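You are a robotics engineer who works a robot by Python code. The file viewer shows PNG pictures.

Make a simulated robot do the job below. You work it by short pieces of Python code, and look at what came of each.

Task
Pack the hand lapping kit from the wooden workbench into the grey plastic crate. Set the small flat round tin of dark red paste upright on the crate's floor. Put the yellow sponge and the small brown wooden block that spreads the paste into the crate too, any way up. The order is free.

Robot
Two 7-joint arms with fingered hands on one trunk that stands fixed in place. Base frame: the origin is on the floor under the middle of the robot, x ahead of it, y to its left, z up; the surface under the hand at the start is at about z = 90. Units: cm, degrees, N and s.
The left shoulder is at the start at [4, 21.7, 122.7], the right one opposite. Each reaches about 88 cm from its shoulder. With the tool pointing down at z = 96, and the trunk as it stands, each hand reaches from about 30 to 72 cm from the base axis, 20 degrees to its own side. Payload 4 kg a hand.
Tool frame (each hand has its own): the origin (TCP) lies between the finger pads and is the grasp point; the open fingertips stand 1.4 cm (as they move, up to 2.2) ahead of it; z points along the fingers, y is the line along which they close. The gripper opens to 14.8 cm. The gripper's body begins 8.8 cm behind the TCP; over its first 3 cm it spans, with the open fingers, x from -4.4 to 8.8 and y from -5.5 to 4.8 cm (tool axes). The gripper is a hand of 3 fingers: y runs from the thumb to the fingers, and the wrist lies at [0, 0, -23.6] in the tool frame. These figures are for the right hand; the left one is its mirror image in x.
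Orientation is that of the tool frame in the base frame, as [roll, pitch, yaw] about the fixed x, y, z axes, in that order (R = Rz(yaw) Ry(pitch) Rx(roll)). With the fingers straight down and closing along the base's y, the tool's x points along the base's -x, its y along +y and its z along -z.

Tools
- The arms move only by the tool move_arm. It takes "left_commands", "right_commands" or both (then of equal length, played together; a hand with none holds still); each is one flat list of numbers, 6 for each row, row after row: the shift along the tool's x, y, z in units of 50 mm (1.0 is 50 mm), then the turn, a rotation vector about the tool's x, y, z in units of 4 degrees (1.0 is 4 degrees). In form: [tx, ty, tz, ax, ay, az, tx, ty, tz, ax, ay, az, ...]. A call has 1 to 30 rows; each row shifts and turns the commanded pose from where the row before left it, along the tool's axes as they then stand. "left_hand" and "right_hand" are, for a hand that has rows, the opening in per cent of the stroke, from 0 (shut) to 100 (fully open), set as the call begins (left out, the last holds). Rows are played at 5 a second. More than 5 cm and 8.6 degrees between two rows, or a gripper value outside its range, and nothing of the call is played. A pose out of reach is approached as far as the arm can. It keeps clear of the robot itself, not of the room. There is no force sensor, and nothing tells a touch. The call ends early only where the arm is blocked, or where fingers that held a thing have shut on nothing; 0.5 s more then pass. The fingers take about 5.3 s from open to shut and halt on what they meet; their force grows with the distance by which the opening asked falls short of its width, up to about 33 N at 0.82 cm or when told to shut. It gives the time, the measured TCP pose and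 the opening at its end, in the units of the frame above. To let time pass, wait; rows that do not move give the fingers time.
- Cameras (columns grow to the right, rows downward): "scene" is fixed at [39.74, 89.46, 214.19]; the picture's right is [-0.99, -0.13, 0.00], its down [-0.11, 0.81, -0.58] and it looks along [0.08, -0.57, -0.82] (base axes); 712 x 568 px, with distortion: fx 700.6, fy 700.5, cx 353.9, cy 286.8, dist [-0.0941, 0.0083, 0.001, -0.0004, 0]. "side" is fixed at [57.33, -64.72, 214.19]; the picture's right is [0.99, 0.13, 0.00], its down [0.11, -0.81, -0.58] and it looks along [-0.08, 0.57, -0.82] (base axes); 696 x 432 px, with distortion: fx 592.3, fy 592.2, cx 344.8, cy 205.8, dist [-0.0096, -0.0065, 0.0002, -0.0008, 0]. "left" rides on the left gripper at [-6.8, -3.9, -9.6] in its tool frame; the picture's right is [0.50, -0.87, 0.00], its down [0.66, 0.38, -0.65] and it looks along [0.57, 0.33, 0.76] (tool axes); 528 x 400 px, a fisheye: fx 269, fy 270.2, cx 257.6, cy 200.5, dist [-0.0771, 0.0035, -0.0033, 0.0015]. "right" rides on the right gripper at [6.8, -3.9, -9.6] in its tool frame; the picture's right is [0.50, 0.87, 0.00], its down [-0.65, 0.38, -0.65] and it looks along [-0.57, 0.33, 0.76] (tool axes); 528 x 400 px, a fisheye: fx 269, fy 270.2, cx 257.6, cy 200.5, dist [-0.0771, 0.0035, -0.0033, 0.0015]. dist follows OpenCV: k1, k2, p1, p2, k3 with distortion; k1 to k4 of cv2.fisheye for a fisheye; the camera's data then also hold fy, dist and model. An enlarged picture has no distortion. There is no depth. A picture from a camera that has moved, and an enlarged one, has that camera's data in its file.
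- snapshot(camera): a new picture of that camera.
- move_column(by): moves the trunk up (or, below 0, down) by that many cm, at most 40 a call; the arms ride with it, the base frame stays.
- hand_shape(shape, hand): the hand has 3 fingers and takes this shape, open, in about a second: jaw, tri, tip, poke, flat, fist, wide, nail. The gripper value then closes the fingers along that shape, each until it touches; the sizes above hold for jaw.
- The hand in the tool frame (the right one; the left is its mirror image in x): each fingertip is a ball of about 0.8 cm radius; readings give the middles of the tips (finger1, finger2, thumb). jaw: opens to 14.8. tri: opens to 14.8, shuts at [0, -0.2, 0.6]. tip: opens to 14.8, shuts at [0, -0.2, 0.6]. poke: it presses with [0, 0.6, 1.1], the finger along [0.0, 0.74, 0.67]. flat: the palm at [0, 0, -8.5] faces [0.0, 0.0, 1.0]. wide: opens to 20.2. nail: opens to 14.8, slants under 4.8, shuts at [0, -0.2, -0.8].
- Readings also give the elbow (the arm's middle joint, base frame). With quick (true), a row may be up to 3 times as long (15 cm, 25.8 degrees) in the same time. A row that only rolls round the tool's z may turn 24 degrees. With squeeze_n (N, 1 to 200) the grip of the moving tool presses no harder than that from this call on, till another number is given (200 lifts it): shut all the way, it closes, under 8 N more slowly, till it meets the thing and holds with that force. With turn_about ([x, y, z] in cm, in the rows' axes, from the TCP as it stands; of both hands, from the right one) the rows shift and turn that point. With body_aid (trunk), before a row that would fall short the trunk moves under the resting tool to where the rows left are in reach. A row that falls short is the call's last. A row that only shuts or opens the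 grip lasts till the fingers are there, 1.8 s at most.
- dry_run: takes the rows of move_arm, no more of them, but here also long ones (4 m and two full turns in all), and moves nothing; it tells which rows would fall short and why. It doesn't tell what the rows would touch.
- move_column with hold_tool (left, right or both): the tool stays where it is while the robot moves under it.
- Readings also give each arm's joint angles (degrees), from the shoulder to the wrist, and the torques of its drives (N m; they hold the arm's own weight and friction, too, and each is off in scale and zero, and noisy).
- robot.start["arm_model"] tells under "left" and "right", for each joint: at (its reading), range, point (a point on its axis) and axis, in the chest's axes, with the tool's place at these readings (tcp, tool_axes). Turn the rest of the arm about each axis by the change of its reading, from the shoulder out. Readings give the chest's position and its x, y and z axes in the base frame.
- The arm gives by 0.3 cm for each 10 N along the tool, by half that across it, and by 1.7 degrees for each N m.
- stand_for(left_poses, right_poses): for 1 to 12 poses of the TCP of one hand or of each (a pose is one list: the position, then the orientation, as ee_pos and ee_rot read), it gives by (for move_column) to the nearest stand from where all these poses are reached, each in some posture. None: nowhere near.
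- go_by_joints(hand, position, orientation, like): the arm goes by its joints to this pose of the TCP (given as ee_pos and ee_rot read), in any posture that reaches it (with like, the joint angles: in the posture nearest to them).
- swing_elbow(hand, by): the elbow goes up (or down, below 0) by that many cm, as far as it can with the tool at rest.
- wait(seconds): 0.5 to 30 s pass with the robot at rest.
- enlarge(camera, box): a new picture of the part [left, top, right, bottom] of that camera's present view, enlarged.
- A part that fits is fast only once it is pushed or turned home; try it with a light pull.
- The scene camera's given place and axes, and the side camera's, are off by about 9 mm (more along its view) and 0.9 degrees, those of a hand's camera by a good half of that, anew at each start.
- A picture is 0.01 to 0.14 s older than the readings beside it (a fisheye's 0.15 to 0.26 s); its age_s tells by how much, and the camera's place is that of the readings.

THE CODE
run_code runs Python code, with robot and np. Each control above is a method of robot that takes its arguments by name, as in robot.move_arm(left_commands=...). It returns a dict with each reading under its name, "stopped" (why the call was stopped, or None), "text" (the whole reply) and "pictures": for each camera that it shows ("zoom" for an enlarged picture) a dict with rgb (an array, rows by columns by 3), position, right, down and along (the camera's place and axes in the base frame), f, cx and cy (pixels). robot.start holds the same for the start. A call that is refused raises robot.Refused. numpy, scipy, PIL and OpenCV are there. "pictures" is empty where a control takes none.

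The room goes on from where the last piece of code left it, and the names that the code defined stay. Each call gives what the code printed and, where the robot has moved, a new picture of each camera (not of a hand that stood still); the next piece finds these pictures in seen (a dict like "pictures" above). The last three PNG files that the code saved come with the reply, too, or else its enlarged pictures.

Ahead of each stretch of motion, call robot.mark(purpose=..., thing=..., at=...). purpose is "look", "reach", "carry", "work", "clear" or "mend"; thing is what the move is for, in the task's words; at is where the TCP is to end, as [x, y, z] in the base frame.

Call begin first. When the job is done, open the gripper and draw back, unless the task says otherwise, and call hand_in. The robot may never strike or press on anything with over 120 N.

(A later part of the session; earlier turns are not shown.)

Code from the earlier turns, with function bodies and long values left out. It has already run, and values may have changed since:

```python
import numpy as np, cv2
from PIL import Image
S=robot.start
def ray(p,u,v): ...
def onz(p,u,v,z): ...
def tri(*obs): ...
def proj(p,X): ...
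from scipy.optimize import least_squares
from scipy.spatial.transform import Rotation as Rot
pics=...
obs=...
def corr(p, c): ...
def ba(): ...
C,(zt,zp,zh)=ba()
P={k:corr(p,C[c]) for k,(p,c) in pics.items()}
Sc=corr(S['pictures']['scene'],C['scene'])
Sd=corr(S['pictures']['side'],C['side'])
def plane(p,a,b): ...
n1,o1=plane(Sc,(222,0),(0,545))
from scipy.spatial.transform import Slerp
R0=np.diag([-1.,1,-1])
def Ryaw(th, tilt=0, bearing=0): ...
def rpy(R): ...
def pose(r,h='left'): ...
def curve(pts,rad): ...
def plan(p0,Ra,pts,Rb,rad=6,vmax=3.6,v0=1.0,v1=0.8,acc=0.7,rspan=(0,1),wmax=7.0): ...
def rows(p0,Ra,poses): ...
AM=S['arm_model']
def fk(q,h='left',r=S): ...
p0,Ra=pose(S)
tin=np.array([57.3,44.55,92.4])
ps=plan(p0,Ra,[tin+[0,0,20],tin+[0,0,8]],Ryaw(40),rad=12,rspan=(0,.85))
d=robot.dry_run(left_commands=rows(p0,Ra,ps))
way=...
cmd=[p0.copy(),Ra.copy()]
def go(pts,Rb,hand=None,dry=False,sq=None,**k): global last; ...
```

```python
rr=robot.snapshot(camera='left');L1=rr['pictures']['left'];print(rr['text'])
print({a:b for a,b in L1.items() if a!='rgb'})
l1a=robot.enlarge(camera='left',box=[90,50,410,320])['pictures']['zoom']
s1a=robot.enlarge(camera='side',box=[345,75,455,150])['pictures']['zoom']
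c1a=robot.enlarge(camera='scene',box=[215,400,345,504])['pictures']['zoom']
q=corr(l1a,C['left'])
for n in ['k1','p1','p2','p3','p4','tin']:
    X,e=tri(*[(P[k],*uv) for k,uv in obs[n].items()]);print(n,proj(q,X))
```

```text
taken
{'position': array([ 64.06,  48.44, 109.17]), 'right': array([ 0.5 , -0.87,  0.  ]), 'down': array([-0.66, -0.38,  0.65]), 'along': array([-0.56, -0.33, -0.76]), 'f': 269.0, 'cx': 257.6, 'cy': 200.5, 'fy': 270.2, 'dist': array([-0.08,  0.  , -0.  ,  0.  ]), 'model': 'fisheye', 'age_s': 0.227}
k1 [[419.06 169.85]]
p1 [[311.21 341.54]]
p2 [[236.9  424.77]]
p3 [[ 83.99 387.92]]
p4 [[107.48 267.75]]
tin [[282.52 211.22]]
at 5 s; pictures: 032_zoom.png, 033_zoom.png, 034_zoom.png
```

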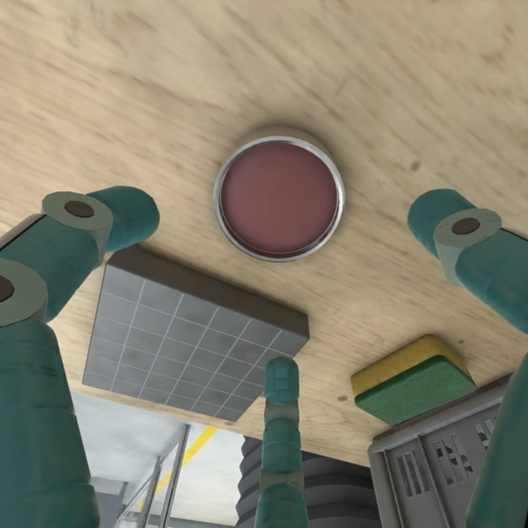

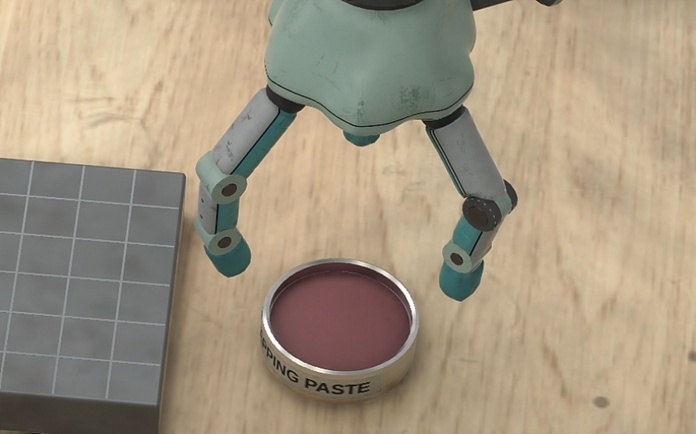

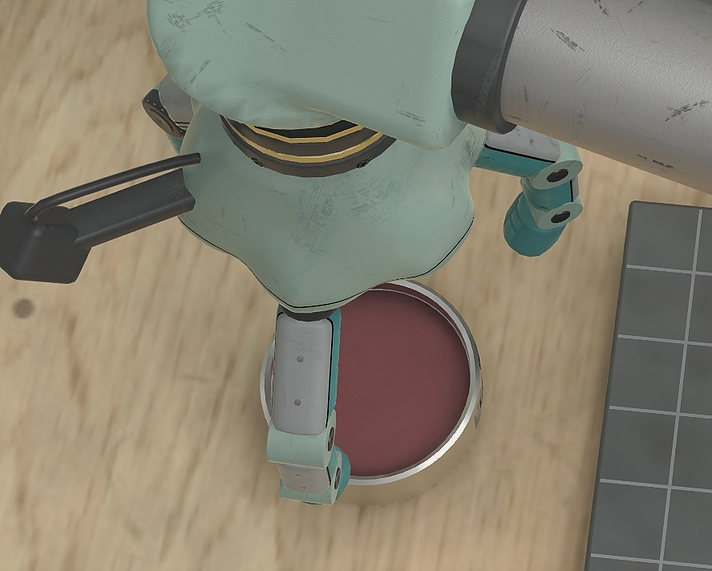

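```python
pics['l1a']=(l1a,'left')
obs['k1']['l1a']=(415,166);obs['p1']['l1a']=(309,337);obs['p2']['l1a']=(236,421);obs['p3']['l1a']=(83,384);obs['p4']['l1a']=(107,262);obs['k7']['l1a']=(342,398)
obs['k3'].pop('zr',None)
tinobs=obs.pop('tin')
C,(zt,zp,zh)=ba()
P={k:corr(p,C[c]) for k,(p,c) in pics.items()}
rim={'l1a':[(213,198),(345,200),(279,136),(279,262)],'A':[(236,395),(352,395),(294,340),(294,450)]}
P['s1a']=corr(s1a,C['side']);rim['s1a']=[(261,316),(420,317),(340,258),(340,376)]
def rr_(x): return [np.linalg.norm(onz(P[k],*uv,x[2])[:2]-x[:2])-x[3] for k in rim for uv in rim[k]]
s=least_squares(rr_,[57,44,92,3.7]);print('tin rim',s.x,s.fun)
pm,Rm=pose(last)
tips=pm+np.array(last['left_fingertips'])@Rm.T
print(proj(P['s1a'],tips),proj(corr(c1a,C['scene']),tips),proj(P['l1a'],tips))
print('plate base',onz(P['l1a'],308,314,zt))
```

```text
8.853579835988787 1.5358728284186929 {'scene': array([ 0.12, -0.15, -0.67,  0.48,  0.7 , -0.01]), 'side': array([-0.07,  0.01,  0.01, -0.84,  0.03, -0.34]), 'left': array([-0.04,  0.05,  0.33, -0.19,  0.25, -0.08]), 'right': array([-0.1 ,  0.02,  0.13, -0.02, -0.4 ,  0.09])} [90.26 92.89 91.46] [0.33 0.33 0.38]
k1 [62.63 38.57 90.26] [0.18 0.2  0.33]
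k2 [69.93 42.98 90.26] [0.21 0.22 0.33]
k3 [74.24 46.47 90.26] [0.21 0.23 0.33]
k4 [36.71 34.99 90.26] [0.17 0.19 0.33]
k5 [32.94 46.44 90.26] [0.17 0.19 0.33]
k6 [32.88 31.35 90.26] [0.17 0.2  0.33]
k7 [40.42 26.96 90.26] [0.18 0.21 0.33]
k8 [28.97 35.57 90.26] [0.19 0.23 0.33]
p1 [49.38 37.49 92.88] [0.17 0.19 0.33]
p2 [34.56 36.97 92.88] [0.16 0.18 0.33]
p3 [34.14 51.73 92.9 ] [0.16 0.18 0.33]
p4 [48.92 52.29 92.89] [0.16 0.16 0.33]
h1 [38.7  12.9  91.46] [0.25 0.3  0.39]
h2 [57.69 10.03 91.46] [0.27 0.31 0.39]
h3 [ 34.75 -12.14  91.46] [0.27 0.31 0.38]
h4 [ 53.64 -15.14  91.46] [0.28 0.31 0.38]
d63 [75.43 -4.53 92.12] [0.29 0.32 0.4 ]
d64 [ 80.47 -10.45  91.7 ] [0.31 0.33 0.41]
d61 [75.59 15.51 91.91] [0.25 0.28 0.39]
h5 [ 53.02 -19.22  91.46] [0.31 0.35 0.39]
d62 [80.53  9.63 91.92] [0.27 0.29 0.38]
tin rim [57.23 44.66 92.34  3.72] [-0.01  0.   -0.04  0.01 -0.    0.05 -0.05 -0.01 -0.01  0.09 -0.01 -0.01]
[[358.86 130.58]
 [231.21 256.59]
 [454.32 278.88]] [[325.8  473.42]
 [529.84 233.94]
 [225.44 194.11]] [[134.51 214.52]
 [279.66 367.4 ]
 [425.01 216.03]]
plate base [49.42 37.41 90.26]
at 5 s; pictures: none, as the robot has not moved
```

```python
robot.mark(purpose='reach',thing='tin of dark red paste',at=[57.25,44.66,91.9])
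r=go([[57.25,44.66,91.9]],Ryaw(60),vmax=2.0,v1=0.5)
l2=robot.enlarge(camera='left',box=[90,80,430,330])['pictures']['zoom']
s2=robot.enlarge(camera='side',box=[345,85,455,160])['pictures']['zoom']
```

```text
7 rows; aim [57.25 44.66 91.9 ] [-180.    0. -120.]
time_s: 7.3
left_ee_pos: [57.24, 44.71, 92.17]
left_ee_rot: [-179.7, 0.0, -120.0]
left_grip_width: 9.92
left_shape: jaw
left_fingertips: [[-5.02, 2.9, 0.62], [5.05, 2.89, 0.62], [-0.02, -5.85, 0.57]]
left_joint angles: [85.6, 50.9, -95.8, 64.7, -117.6, 95.8, -45.1]
left_joint torques: [16.54, 0.38, 6.69, -0.44, 0.05, -0.07, -0.08]
left_elbow: [29.43, 48.15, 120.57]
right_ee_pos: [31.32, 0.45, 137.13]
right_ee_rot: [-179.9, -0.1, -180.0]
right_grip_width: 14.76
right_shape: jaw
right_fingertips: [[7.1, 4.04, 0.63], [-7.09, 4.06, 0.59], [0.0, -8.18, 0.68]]
right_joint angles: [130.6, 8.5, -67.9, 86.3, -111.5, 152.7, 121.6]
right_joint torques: [12.93, 2.18, 3.3, -2.73, 0.04, 0.05, -0.23]
right_elbow: [30.74, -24.56, 147.38]
left joints allow a turn about the tool's z of: [130.0, -240.0]
trunk travel left (down, up): [-39.8, 10.8]
chest position: [0.55, 0.24, 122.77]
chest axes: [[1.0, 0.0, -0.0044], [0.0, 1.0, -0.0018], [0.0044, 0.0018, 1.0]]
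at 7 s; pictures: scene, left, side, 037_zoom.png, 038_zoom.png
```

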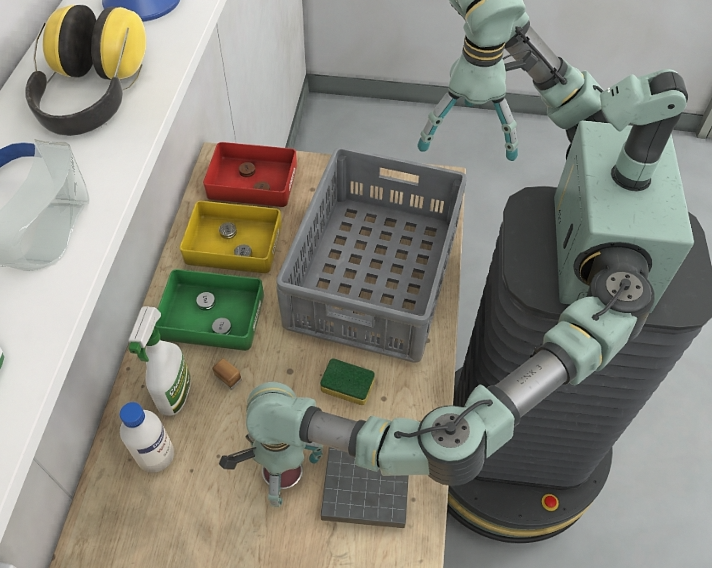

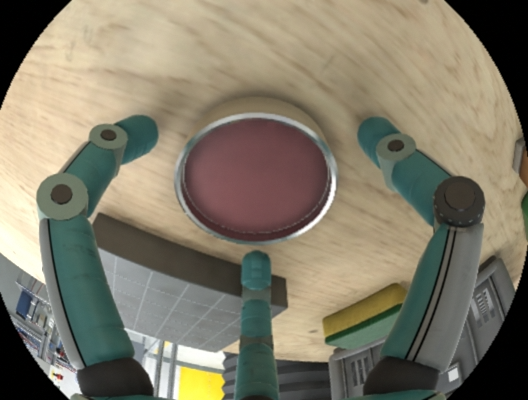

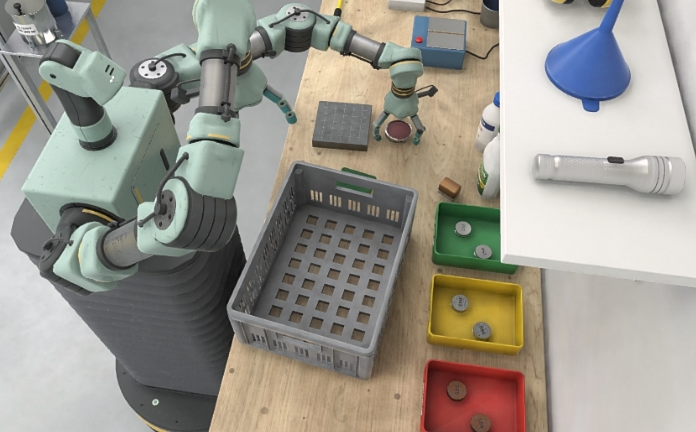

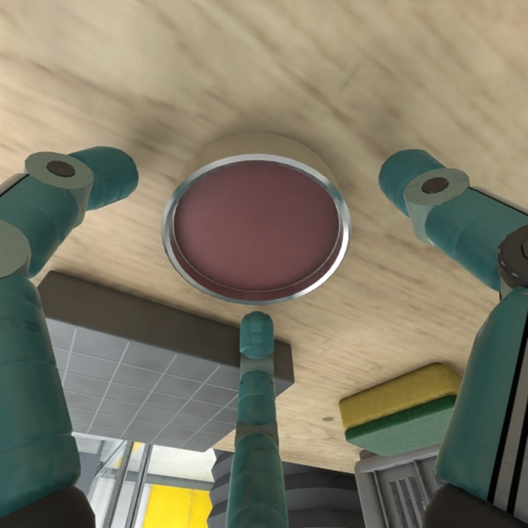

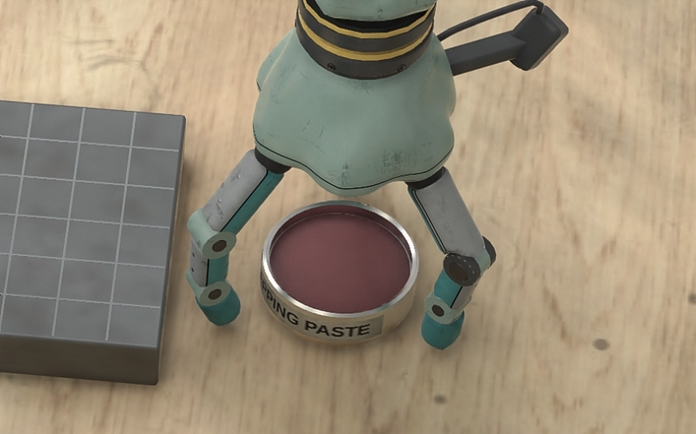

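```python
P['l2']=corr(l2,C['left']);print(l2['position'])
rim['l2']=[(162,228),(351,228),(257,154),(257,304)]
s=least_squares(rr_,[57,44,92,3.7]);print('tin rim',s.x,s.fun)
s=least_squares(lambda x:[np.linalg.norm(onz(P[k],*uv,x[2])[:2]-x[:2])-x[3] for k in ('l1a','l2') for uv in rim[k]],[57,44,92,3.7]);print(s.x)
```

```text
[ 63.95  48.47 101.73]
tin rim [57.25 44.66 92.29  3.71] [ 0.01  0.01 -0.05  0.07 -0.01  0.08 -0.03 -0.01  0.02  0.09  0.04 -0.04 -0.09  0.03 -0.01 -0.1 ]
[57.08 44.53 91.98  3.79]
at 7 s; pictures: none, as the robot has not moved
```

```python
last=robot.move_arm(left_commands=[0,0,0.05,0,0,0]+[0]*6*5,left_hand=0,squeeze_n=10)
cmd[0]=cmd[0]+[0,0,-0.25]
print(last['text'])
s2=robot.enlarge(camera='side',box=[345,85,455,160])['pictures']['zoom']
```

```text
time_s: 9.0
left_ee_pos: [57.23, 44.6, 91.76]
left_ee_rot: [-179.7, 0.0, -120.1]
left_grip_width: 6.93
left_shape: jaw
left_fingertips: [[-3.75, 2.12, 0.66], [3.55, 2.02, 0.59], [-0.03, -4.32, 0.54]]
left_joint angles: [85.2, 50.8, -95.8, 64.5, -117.5, 95.4, -45.1]
left_joint torques: [17.47, 0.61, 6.74, -0.14, -0.03, -0.07, 0.0]
left_elbow: [29.19, 48.05, 120.43]
right_ee_pos: [31.33, 0.45, 137.12]
right_ee_rot: [-179.9, -0.1, -180.0]
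right_grip_width: 14.76
right_shape: jaw
right_fingertips: [[7.1, 4.04, 0.63], [-7.09, 4.06, 0.59], [0.0, -8.18, 0.68]]
right_joint angles: [130.6, 8.5, -67.9, 86.3, -111.5, 152.7, 121.6]
right_joint torques: [12.87, 1.95, 3.61, -2.58, 0.05, 0.04, -0.22]
right_elbow: [30.74, -24.56, 147.38]
left joints allow a turn about the tool's z of: [130.0, -240.0]
trunk travel left (down, up): [-39.8, 10.8]
chest position: [0.56, 0.25, 122.76]
chest axes: [[1.0, 0.0, -0.0045], [0.0, 1.0, -0.0018], [0.0045, 0.0018, 1.0]]
at 9 s; pictures: scene, left, side, 041_zoom.png
```

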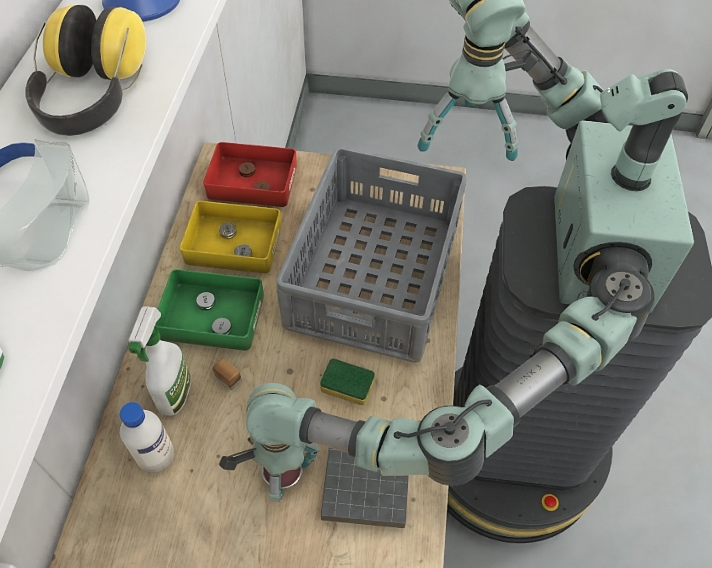

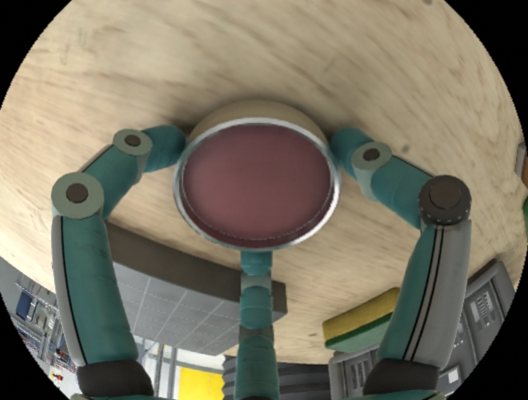

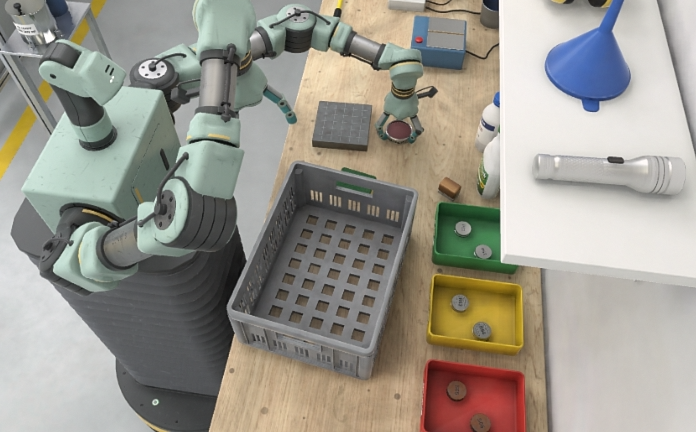

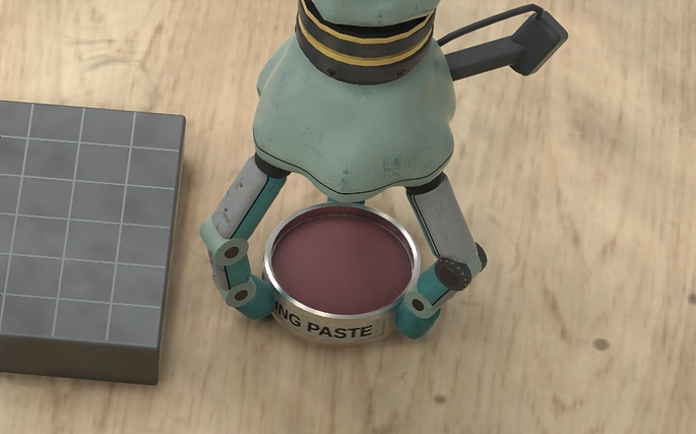

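```python
cc=np.array([45.86,-3.16]);cu=np.array([.9885,-.151]);cv_=np.array([.151,.9885])
def cr(u,v,z): return np.r_[cc+u*cu+v*cv_,z]
robot.mark(purpose='carry',thing='tin of dark red paste',at=[float(x) for x in cr(2.4,-8.4,93.0)])
before=seen['left']['rgb'].copy()
r=go([[57.25,44.5,96.5]],Ryaw(60),vmax=2.0,v0=0.6,v1=1.5)
go([[56.5,38,106],[54.5,24,112.5],[52,7,112.5],cr(2.4,-8.4,102),cr(2.4,-8.4,95.5)],Ryaw(72),rad=8,dry=True)
```

```text
5 rows; aim [57.25 44.5  96.5 ] [-180.    0. -120.]
time_s: 10.7
left_ee_pos: [57.28, 44.48, 96.59]
left_ee_rot: [-179.7, 0.0, -120.1]
left_grip_width: 6.88
left_shape: jaw
left_fingertips: [[-3.75, 2.12, 0.66], [3.32, 2.08, 0.6], [-0.03, -4.32, 0.54]]
left_joint angles: [91.3, 51.4, -97.2, 66.2, -118.3, 101.5, -46.9]
left_joint torques: [18.62, -0.96, 6.94, -0.57, 0.06, 0.1, -0.06]
left_elbow: [29.19, 48.09, 123.32]
right_ee_pos: [31.33, 0.45, 137.13]
right_ee_rot: [-179.9, -0.1, -180.0]
right_grip_width: 14.76
right_shape: jaw
right_fingertips: [[7.1, 4.04, 0.63], [-7.09, 4.06, 0.59], [0.0, -8.18, 0.68]]
right_joint angles: [130.6, 8.5, -67.9, 86.3, -111.5, 152.8, 121.6]
right_joint torques: [12.57, 1.81, 3.32, -2.6, 0.03, 0.07, -0.23]
right_elbow: [30.74, -24.56, 147.38]
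left joints allow a turn about the tool's z of: [120.0, -240.0]
trunk travel left (down, up): [-39.8, 10.8]
chest position: [0.56, 0.25, 122.76]
chest axes: [[1.0, 0.0, -0.0045], [0.0, 1.0, -0.0019], [0.0045, 0.0019, 1.0]]
25 rows; DRY: every row is in reach
left fingertips at the last pose, as now bent (base frame): [[46.1, -7.7, 95.0], [44.0, -14.5, 95.0], [51.0, -13.2, 95.0]]
at 11 s; pictures: scene, left, side
```

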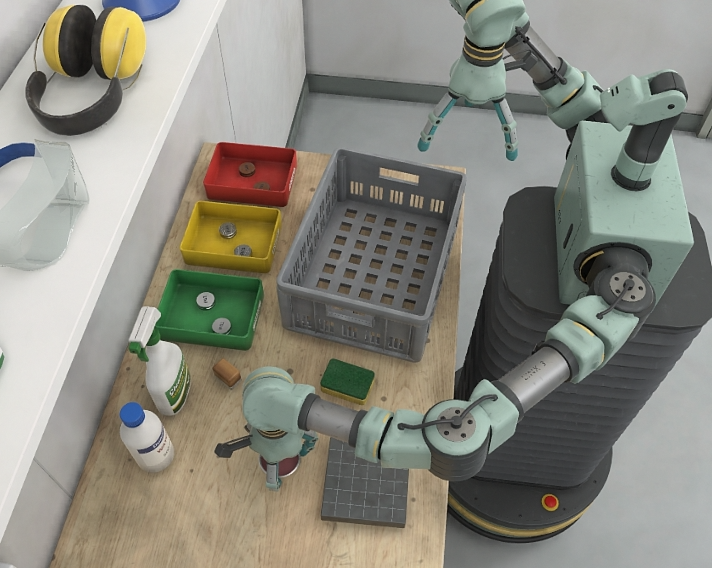

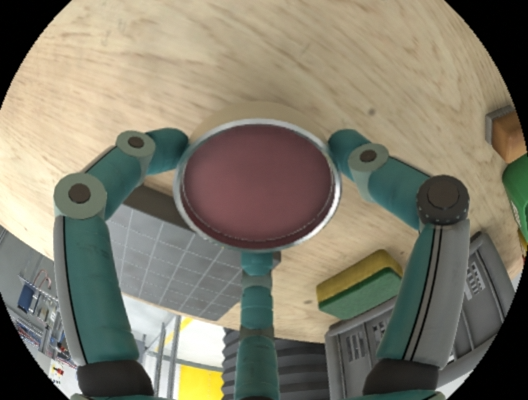

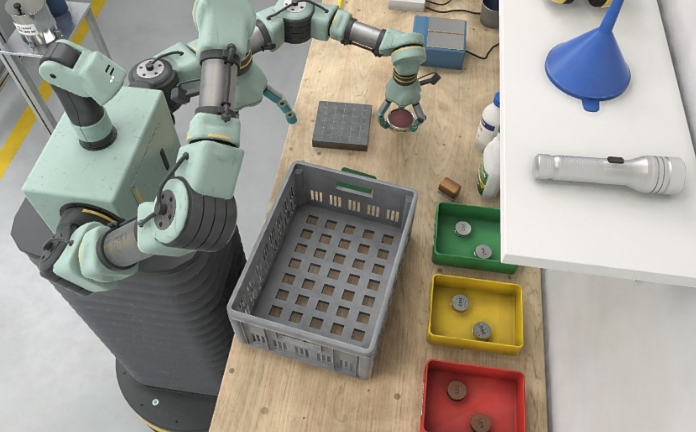

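```python
r=go([[56.5,39,107],[54.5,24,112.5],[52,7,112.5],cr(2.4,-8.4,103),cr(2.4,-8.4,95.5)],Ryaw(72),rad=8,v0=1.4)
l3=robot.enlarge(camera='left',box=[70,10,450,330])['pictures']['zoom']
s3=robot.enlarge(camera='side',box=[210,150,440,390])['pictures']['zoom']
```

```text
25 rows; aim [ 46.96 -11.83  95.5 ] [-180.    0. -108.]
time_s: 12.3
left_ee_pos: [56.11, 35.33, 107.86]
left_ee_rot: [179.9, 0.3, -118.2]
left_grip_width: 3.92
left_shape: jaw
left_fingertips: [[-2.22, 1.37, 0.57], [2.19, 1.25, 0.58], [0.03, -2.91, 0.54]]
left_joint angles: [104.4, 47.5, -98.2, 78.2, -120.1, 115.9, -36.5]
left_joint torques: [17.67, -2.64, 6.61, -0.85, 0.05, 0.06, -0.1]
left_elbow: [30.03, 46.74, 128.9]
right_ee_pos: [31.42, 0.31, 137.08]
right_ee_rot: [-179.9, -0.1, -180.0]
right_grip_width: 14.76
right_shape: jaw
right_fingertips: [[7.1, 4.04, 0.63], [-7.09, 4.06, 0.59], [0.0, -8.18, 0.68]]
right_joint angles: [130.6, 8.4, -67.9, 86.2, -111.5, 152.7, 121.6]
right_joint torques: [13.2, 1.58, 3.01, -3.0, -0.03, -0.01, -0.26]
right_elbow: [30.95, -24.29, 147.46]
left joints allow a turn about the tool's z of: [140.0, -230.0]
trunk travel left (down, up): [-39.9, 10.7]
chest position: [0.52, 0.05, 122.74]
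chest axes: [[1.0, 0.0, -0.0042], [0.0, 1.0, -0.0007], [0.0042, 0.0007, 1.0]]
stopped in row 6 (left hand): the held thing left the tool; the commanded pose is now the measured one
at 13 s; pictures: scene, left, side, 049_zoom.png, 050_zoom.png
```

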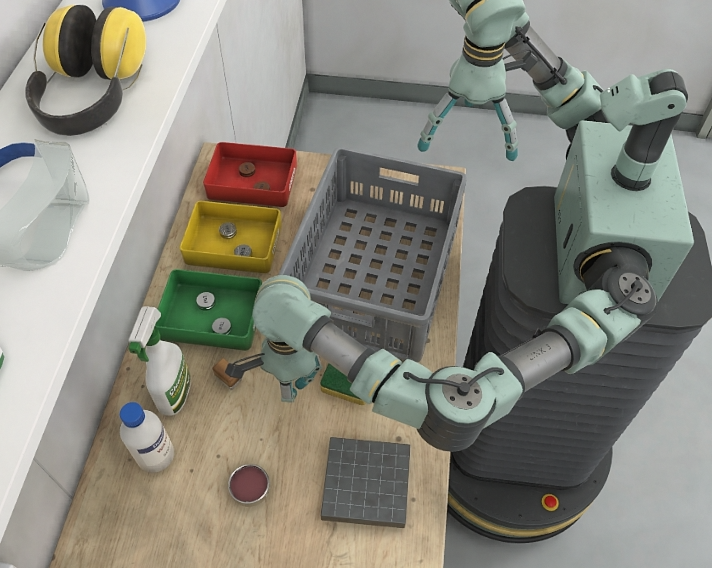

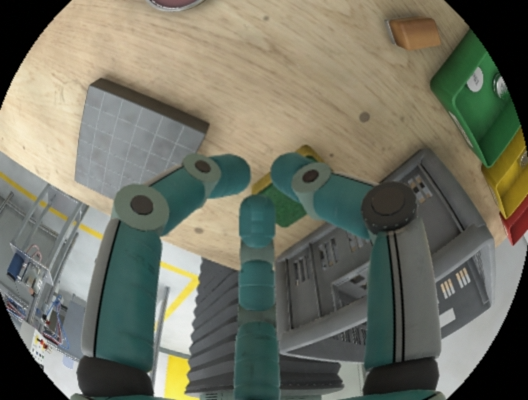

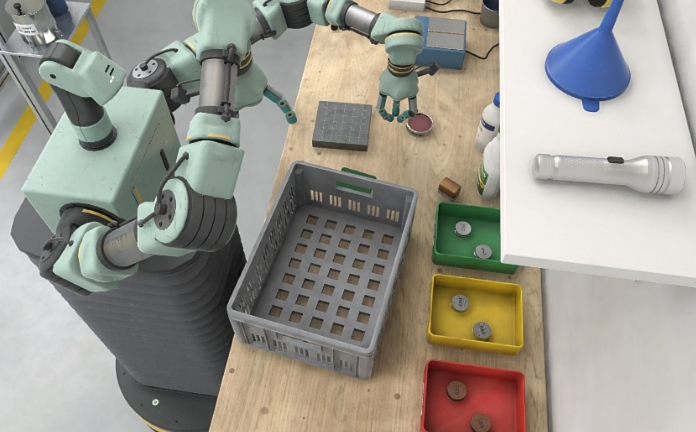

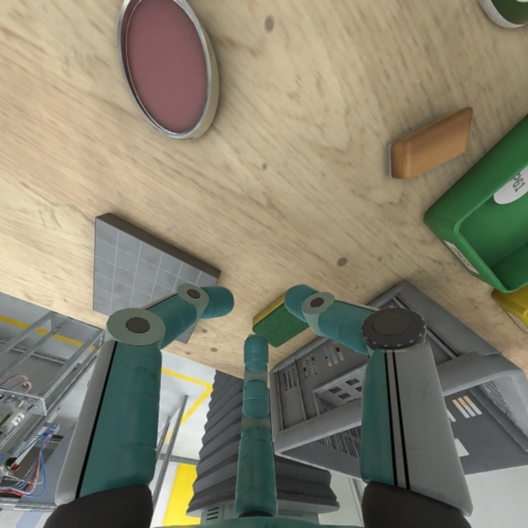

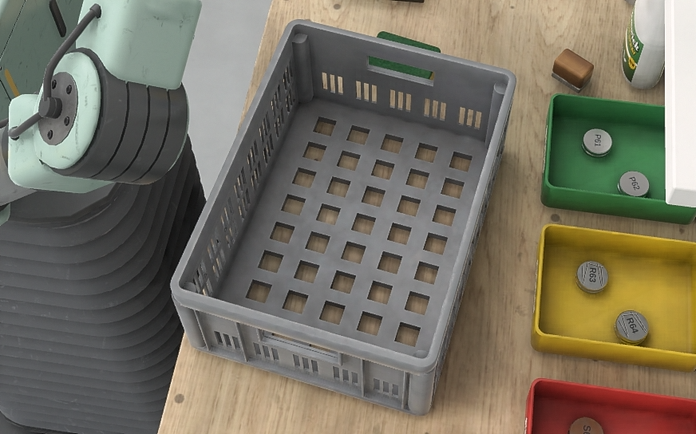

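```python
import os
print(sorted(os.listdir('.')))
t1=robot.enlarge(camera='scene',box=[200,445,300,525])['pictures']['zoom']
t2=robot.enlarge(camera='side',box=[370,92,470,154])['pictures']['zoom']
t3=robot.enlarge(camera='right',box=[320,195,380,245])['pictures']['zoom']
```

```text
['.link', '.mark', '.new', '.shown', 'a.png', 'now.json', 'pics', 'printed.txt']
at 13 s; pictures: 052_zoom.png, 053_zoom.png, 054_zoom.png
```

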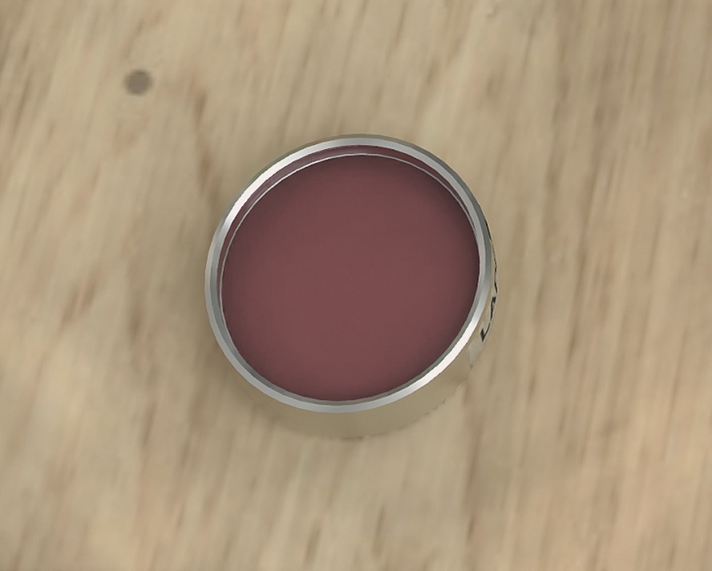

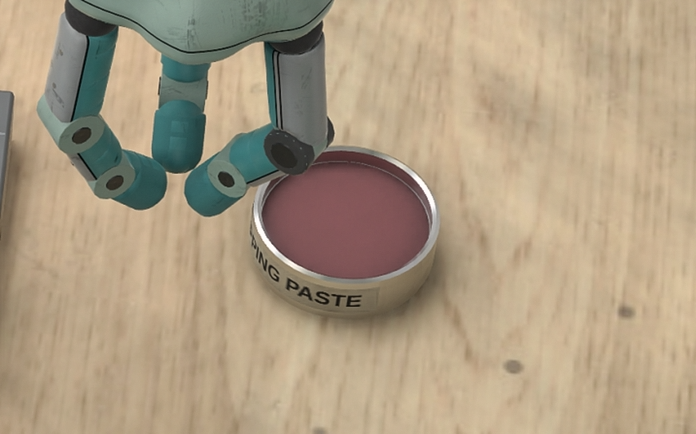

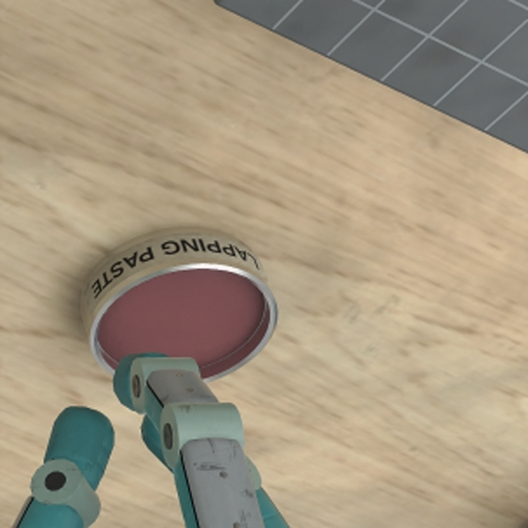

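```python
print(sorted(os.listdir('pics')))
P['t1']=corr(t1,C['scene']);P['t2']=corr(t2,C['side']);P['l3']=corr(l3,C['left'])
rim2={'t1':[(205,280),(492,268),(358,134),(338,412)],'t2':[(252,218),(439,218),(346,285),(340,146)]}
s=least_squares(lambda x:[np.linalg.norm(onz(P[k],*uv,x[2])[:2]-x[:2])-x[3] for k in rim2 for uv in rim2[k]],[62,47,92,3.7]);print(s.x,s.fun)
print('base',[np.linalg.norm(onz(P['t2'],346,318,zt)[:2]-s.x[:2]),np.linalg.norm(onz(P['t1'],350,438,zt)[:2]-s.x[:2])])
```

```text
['000_left.json', '000_left.png', '000_right.json', '000_right.png', '000_scene.json', '000_scene.png', '000_side.json', '000_side.png', '001_left.json', '001_left.png', '001_right.json', '001_right.png', '001_scene.json', '001_scene.png', '001_side.json', '001_side.png', '002_zoom.json', '002_zoom.png', '003_zoom.json', '003_zoom.png', '004_zoom.json', '004_zoom.png', '005_zoom.json', '005_zoom.png', '006_zoom.json', '006_zoom.png', '007_zoom.json', '007_zoom.png', '008_zoom.json', '008_zoom.png', '009_zoom.json', '009_zoom.png', '010_zoom.json', '010_zoom.png', '011_zoom.json', '011_zoom.png', '012_zoom.json', '012_zoom.png', '027_left.json', '027_left.png', '027_right.json', '027_right.png', '027_scene.json', '027_scene.png', '027_side.json', '027_side.png', '030_left.json', '030_left.png', '030_right.json', '030_right.png', '030_scene.json', '030_scene.png', '030_side.json', '030_side.png', '031_left.json', '031_left.png', '032_zoom.json', '032_zoom.png', '033_zoom.json', '033_zoom.png', '034_zoom.json', '034_zoom.png', '037_zoom.json', '037_zoom.png', '038_zoom.json', '038_zoom.png', '039_left.json', '039_left.png', '039_right.json', '039_right.png', '039_scene.json', '039_scene.png', '039_side.json', '039_side.png', '041_zoom.json', '041_zoom.png', '042_left.json', '042_left.png',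 '042_right.json', '042_right.png', '042_scene.json', '042_scene.png', '042_side.json', '042_side.png', '046_left.json', '046_left.png', '046_right.json', '046_right.png', '046_scene.json', '046_scene.png', '046_side.json', '046_side.png', '049_zoom.json', '049_zoom.png', '050_zoom.json', '050_zoom.png', '051_left.json', '051_left.png', '051_right.json', '051_right.png', '051_scene.json', '051_scene.png', '051_side.json', '051_side.png', '052_zoom.json', '052_zoom.png', '053_zoom.json', '053_zoom.png', '054_zoom.json', '054_zoom.png']
[62.77 48.07 92.33  3.7 ] [ 0.01 -0.01 -0.02 -0.02  0.03  0.01 -0.    0.  ]
base [np.float64(3.588832237224977), np.float64(3.66527203979614)]
at 13 s; pictures: none, as the robot has not moved
```

```python
ims=[Image.open(f'pics/{n}_left.png').crop((40,80,480,320)).resize((1320,720),Image.LANCZOS) for n in ('042','046')]
W=Image.new('RGB',(1320,1440));W.paste(ims[0],(0,0));W.paste(ims[1],(0,720));W.save('a.png')
ims=[Image.open(f'pics/{n}_right.png').crop((315,180,395,260)).resize((560,560),Image.LANCZOS) for n in ('039','042','046')]
W=Image.new('RGB',(1680,560))
for i,m in enumerate(ims):W.paste(m,(560*i,0))
W.save('b.png')
```

```text
at 13 s; pictures: a.png, b.png
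```

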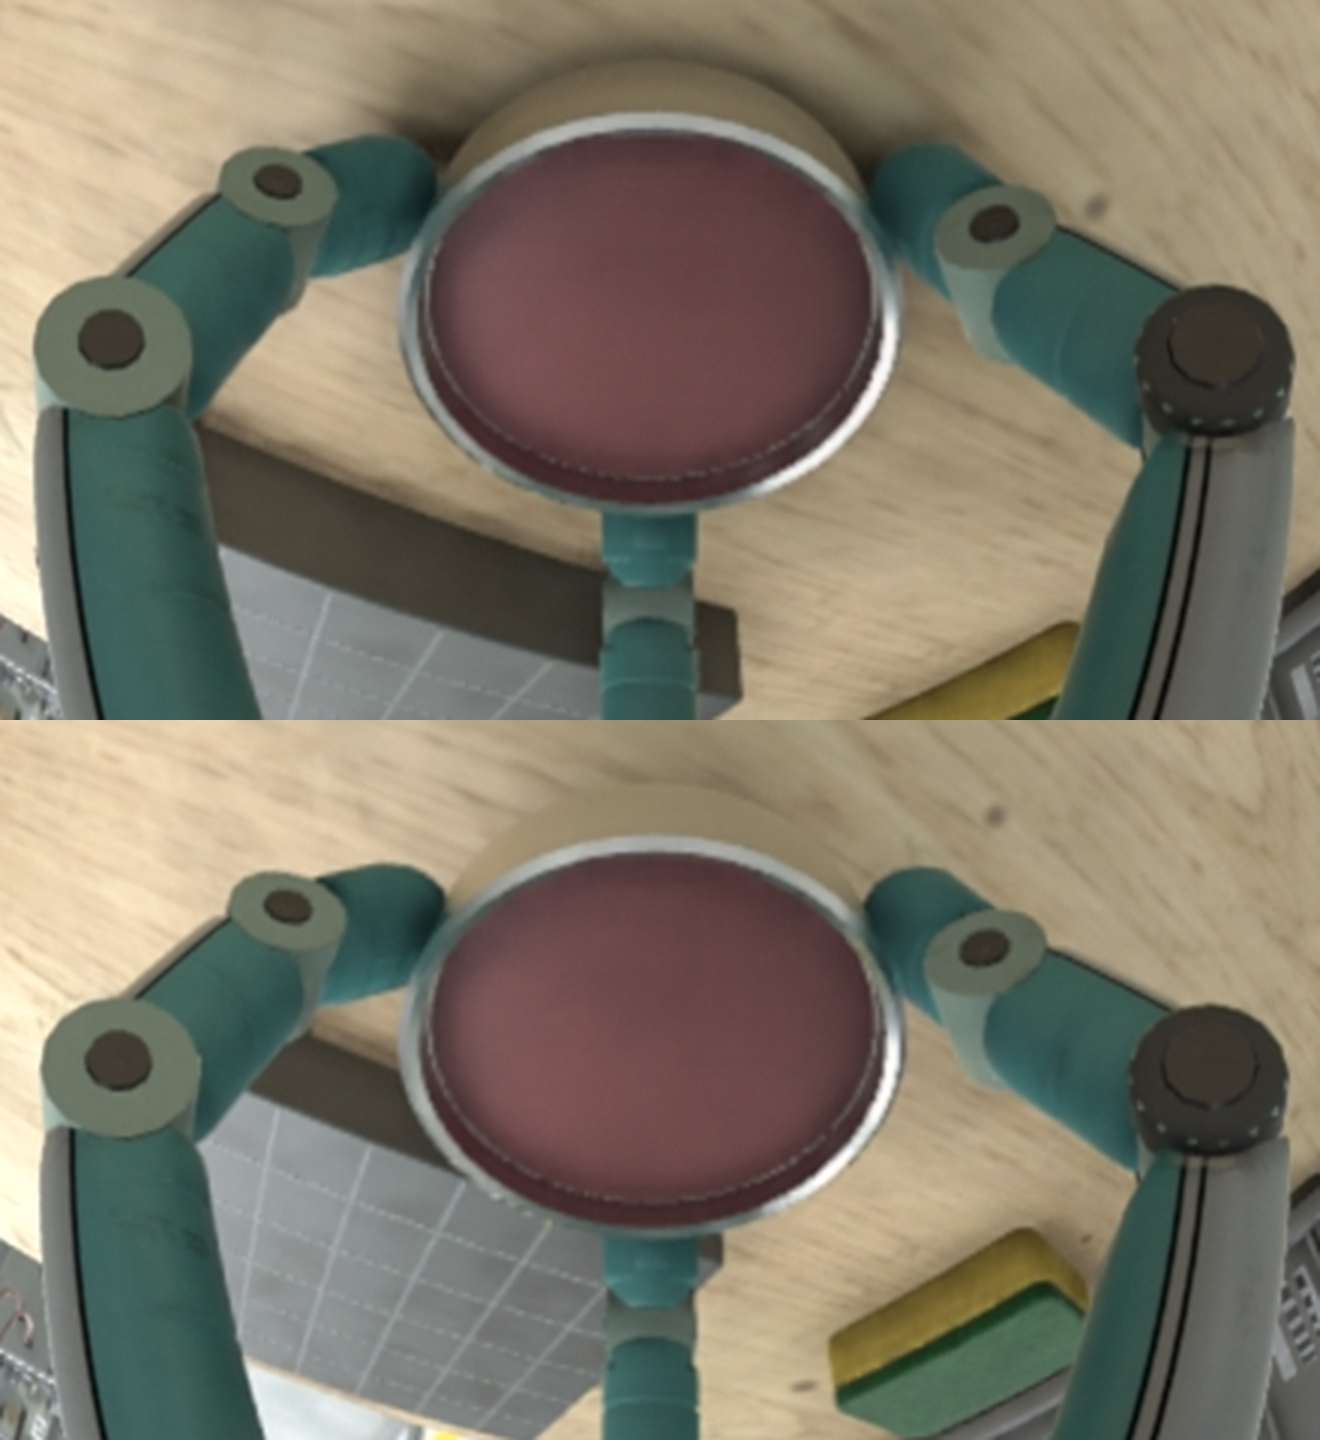

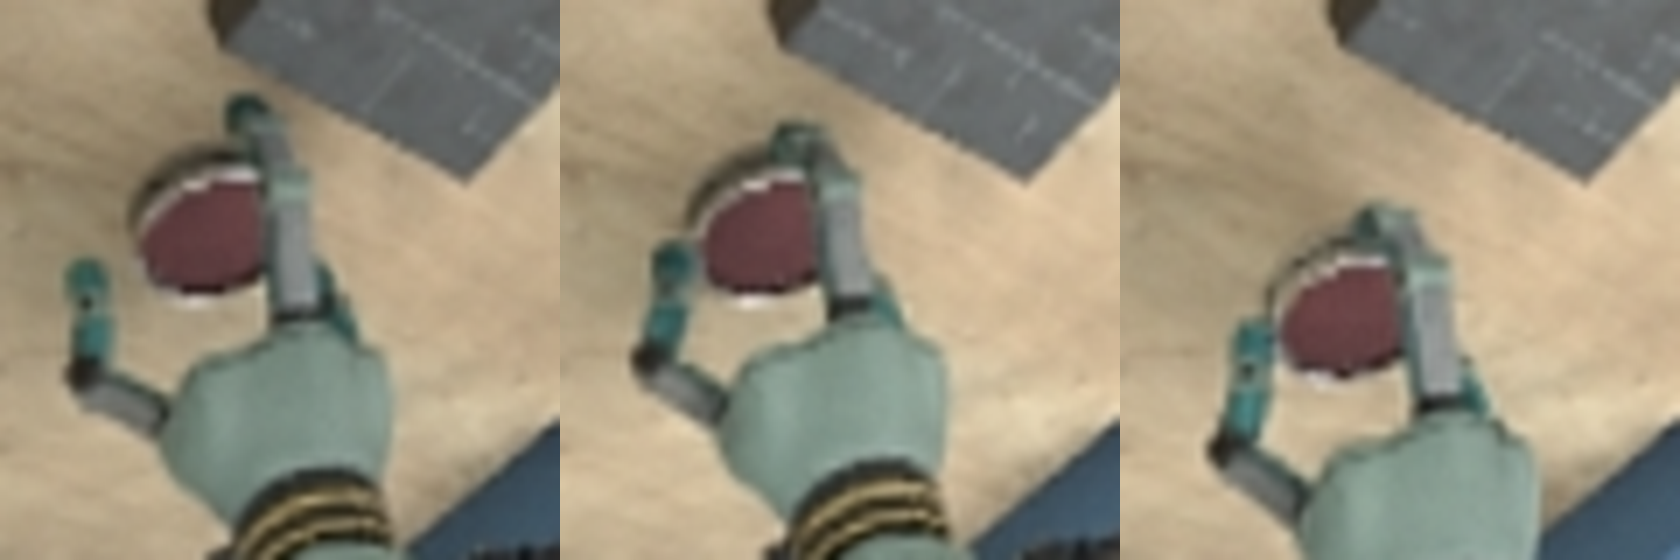

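```python
import json
def loadpic(n):
    j=json.load(open(f'pics/{n}.json'));j={k:(np.array(v) if isinstance(v,list) else v) for k,v in j.items()};return j
print(loadpic('046_left'))
# hand camera in the tool frame
LT=dict(L1);LT.update(position=np.array([-6.8,-3.9,-9.6]))
ps0,Rs0=pose(S);sp=S['pictures']['left']
for k in('right','down','along'):LT[k]=Rs0.T@sp[k]
print(Rs0.T@(sp['position']-ps0),LT['right'],LT['down'],LT['along'])
LTc=corr(LT,C['left'])
for name,pts,off in [('before',[(398,315),(903,315),(655,112),(655,515)],0),('after',[(398,1042),(906,1042),(655,836),(655,1238)],720)]:
    uv=[(40+(u+.5)/3-.5,80+(v-off+.5)/3-.5) for u,v in pts]
    for cam in (LT,LTc):
        s_=least_squares(lambda x:[np.linalg.norm(onz(cam,*w,x[2])[:2]-x[:2])-3.71 for w in uv],[0,0,-.5]);print(name,s_.x,s_.fun)
for t in ([[-3.75,2.12,.66],[3.32,2.08,.6],[-.03,-4.32,.54]],):
    print((proj(LTc,t)-[40,80])*3+[0,720])
print(onz(LTc,40+400/3,80+(908-720)/3,.6),onz(LTc,40+912/3,80+(912-720)/3,.6))
```

```text
{'position': array([ 64.01,  48.27, 106.27]), 'right': array([ 0.5 , -0.87,  0.  ]), 'down': array([-0.66, -0.38,  0.65]), 'along': array([-0.56, -0.33, -0.76]), 'f': 269.0, 'cx': 257.6, 'cy': 200.5, 'fy': 270.2, 'dist': array([-0.08,  0.  , -0.  ,  0.  ]), 'model': 'fisheye', 'age_s': 0.246}
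[-6.78 -3.99 -9.71] [ 0.5  -0.87  0.  ] [ 0.66  0.38 -0.65] [0.57 0.33 0.76]
before [-0.36 -0.1  -0.75] [-0.01 -0.01  0.01  0.01]
before [-0.11  0.03 -0.57] [-0.01 -0.01  0.02  0.01]
after [-0.33 -0.11 -0.81] [ 0.  0. -0. -0.]
after [-0.09  0.01 -0.63] [-0. -0.  0.  0.]
[[ 401.57  908.11]
 [ 646.08 1194.58]
 [ 910.98  913.61]]
[-3.78  2.11  0.6 ] [-0.01 -4.35  0.6 ]
at 13 s; pictures: none, as the robot has not moved
```

```python
cmd[0],cmd[1]=pose(last)
tin=np.array([62.77,48.07,92.0])
Rt=Ryaw(60,3,24)
print(robot.dry_run(left_commands=rows(cmd[0],cmd[1],[(tin+[0,0,5],Rt),(tin,Rt),(tin+[.6,.3,0],Rt),(tin+[1.2,.6,0],Rt)]))['text'])
robot.mark(purpose='mend',thing='tin of dark red paste',at=[float(x) for x in tin])
r=go([tin+[-.5,-1,11],tin+[0,0,4.5]],Rt,hand=68,sq=200,rad=8,vmax=1.6)
```

```text
every row is in reach
left fingertips at the last pose, as now bent (base frame): [[64.0, 49.7, 91.2], [63.0, 48.3, 91.3], [65.0, 48.2, 91.4]]
14 rows; aim [62.77 48.07 96.5 ] [-178.24    2.43 -119.96]
time_s: 17.1
left_ee_pos: [62.75, 48.24, 96.39]
left_ee_rot: [-178.2, 2.1, -120.1]
left_grip_width: 10.01
left_shape: jaw
left_fingertips: [[-5.06, 2.94, 0.67], [4.96, 2.89, 0.58], [-0.01, -5.73, 0.57]]
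left_joint angles: [90.0, 40.6, -97.8, 37.9, -115.1, 98.9, -63.3]
left_joint torques: [19.42, 0.11, 4.46, -0.24, 0.0, 0.01, -0.04]
left_elbow: [33.73, 43.15, 122.28]
right_ee_pos: [31.39, 0.48, 137.0]
right_ee_rot: [-179.9, -0.1, -180.0]
right_grip_width: 14.76
right_shape: jaw
right_fingertips: [[7.1, 4.04, 0.63], [-7.09, 4.06, 0.59], [0.0, -8.18, 0.68]]
right_joint angles: [130.6, 8.5, -67.9, 86.3, -111.5, 152.8, 121.6]
right_joint torques: [12.95, 1.82, 3.42, -2.5, 0.06, 0.08, -0.22]
right_elbow: [30.74, -24.37, 147.48]
left joints allow a turn about the tool's z of: [110.0, -240.0]
trunk travel left (down, up): [-39.9, 10.7]
chest position: [0.4, 0.08, 122.77]
chest axes: [[1.0, 0.0, -0.0046], [0.0, 1.0, -0.0017], [0.0046, 0.0017, 1.0]]
at 17 s; pictures: scene, left, side
```

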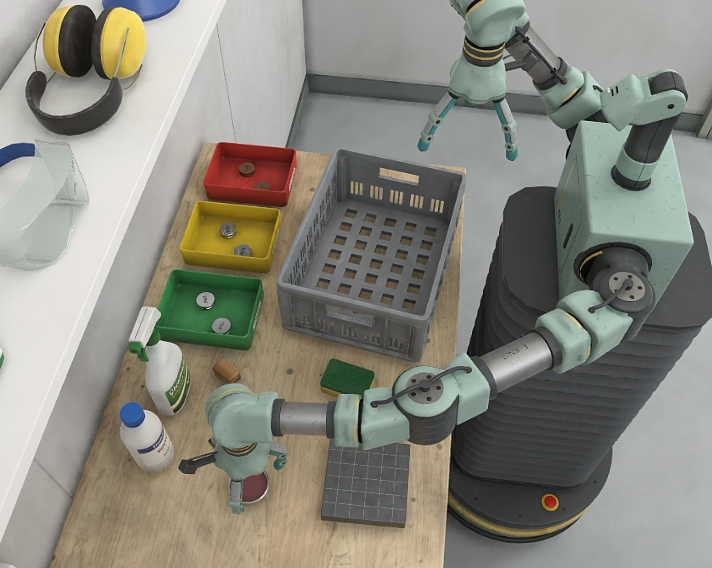

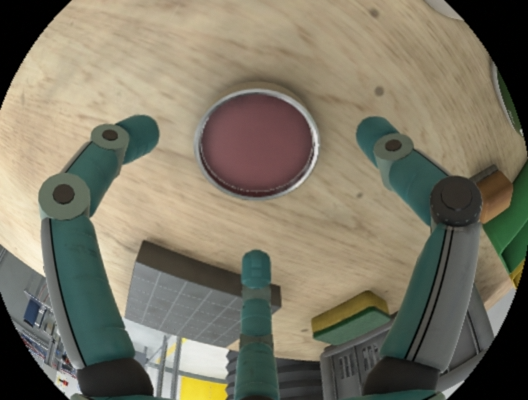

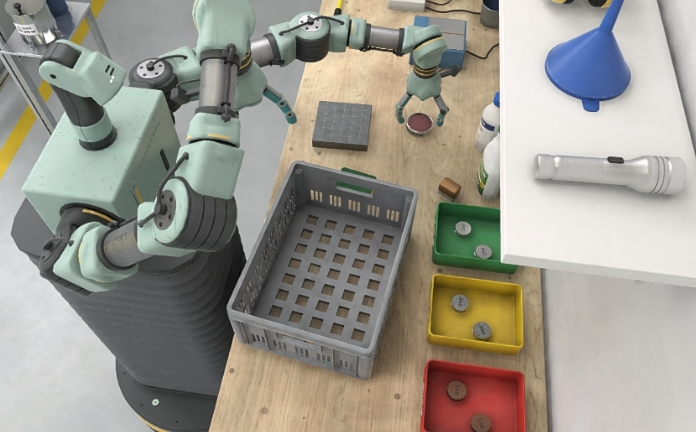

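```python
q=corr(seen['left'],C['left'])
uv=[(195,144),(321,144),(258,89),(258,199)]
s_=least_squares(lambda x:[np.linalg.norm(onz(q,*w,x[2])[:2]-x[:2])-3.71 for w in uv],[62,48,92]);print(s_.x,s_.fun)
if np.linalg.norm(s_.x[:2]-tin[:2])<0.5:
    tin[:2]=(tin[:2]+s_.x[:2])/2
    r=go([tin],Rt,vmax=1.6,v1=0.5)
    last=robot.move_arm(left_commands=[0]*6,left_hand=44);print(last['text'])
    t2b=robot.enlarge(camera='side',box=[370,92,470,154])['pictures']['zoom']
```

```text
[62.67 48.02 92.17] [ 0.03  0.03 -0.03 -0.03]
5 rows; aim [62.72 48.04 92.  ] [-178.24    2.43 -119.96]
time_s: 18.6
left_ee_pos: [62.81, 48.24, 91.89]
left_ee_rot: [-178.2, 2.1, -120.1]
left_grip_width: 10.01
left_shape: jaw
left_fingertips: [[-5.06, 2.94, 0.67], [4.96, 2.89, 0.58], [-0.01, -5.73, 0.57]]
left_joint angles: [84.8, 39.3, -96.1, 34.9, -113.5, 93.8, -62.6]
left_joint torques: [18.87, 1.45, 4.36, -0.21, -0.11, -0.09, -0.05]
left_elbow: [34.17, 42.8, 119.67]
right_ee_pos: [31.39, 0.48, 137.0]
right_ee_rot: [-179.9, -0.1, -180.0]
right_grip_width: 14.76
right_shape: jaw
right_fingertips: [[7.1, 4.04, 0.63], [-7.09, 4.06, 0.59], [0.0, -8.18, 0.68]]
right_joint angles: [130.6, 8.5, -67.9, 86.3, -111.5, 152.8, 121.7]
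right_joint torques: [12.81, 2.07, 3.67, -2.96, 0.06, 0.04, -0.24]
right_elbow: [30.74, -24.37, 147.48]
left joints allow a turn about the tool's z of: [110.0, -240.0]
trunk travel left (down, up): [-39.9, 10.7]
chest position: [0.4, 0.08, 122.77]
chest axes: [[1.0, 0.0, -0.0047], [0.0, 1.0, -0.0016], [0.0047, 0.0016, 1.0]]
time_s: 20.3
left_ee_pos: [62.81, 48.3, 91.89]
left_ee_rot: [-178.3, 2.0, -120.0]
left_grip_width: 6.8
left_shape: jaw
left_fingertips: [[-3.57, 2.06, 0.67], [3.56, 2.03, 0.62], [0.04, -4.21, 0.6]]
left_joint angles: [84.8, 39.4, -96.1, 35.1, -113.6, 93.8, -62.5]
left_joint torques: [20.61, 0.97, 4.55, -0.58, -0.01, 0.0, -0.08]
left_elbow: [34.17, 42.8, 119.67]
right_ee_pos: [31.39, 0.49, 137.0]
right_ee_rot: [-179.9, -0.1, -180.0]
right_grip_width: 14.76
right_shape: jaw
right_fingertips: [[7.1, 4.04, 0.63], [-7.09, 4.06, 0.59], [0.0, -8.18, 0.68]]
right_joint angles: [130.6, 8.5, -67.8, 86.3, -111.5, 152.8, 121.7]
right_joint torques: [12.67, 2.36, 3.52, -2.76, 0.03, 0.04, -0.22]
right_elbow: [30.74, -24.37, 147.48]
left joints allow a turn about the tool's z of: [110.0, -240.0]
trunk travel left (down, up): [-39.9, 10.7]
chest position: [0.41, 0.1, 122.76]
chest axes: [[1.0, 0.0, -0.0048], [0.0, 1.0, -0.0018], [0.0048, 0.0018, 1.0]]
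at 20 s; pictures: scene, left, side, 062_zoom.png
```

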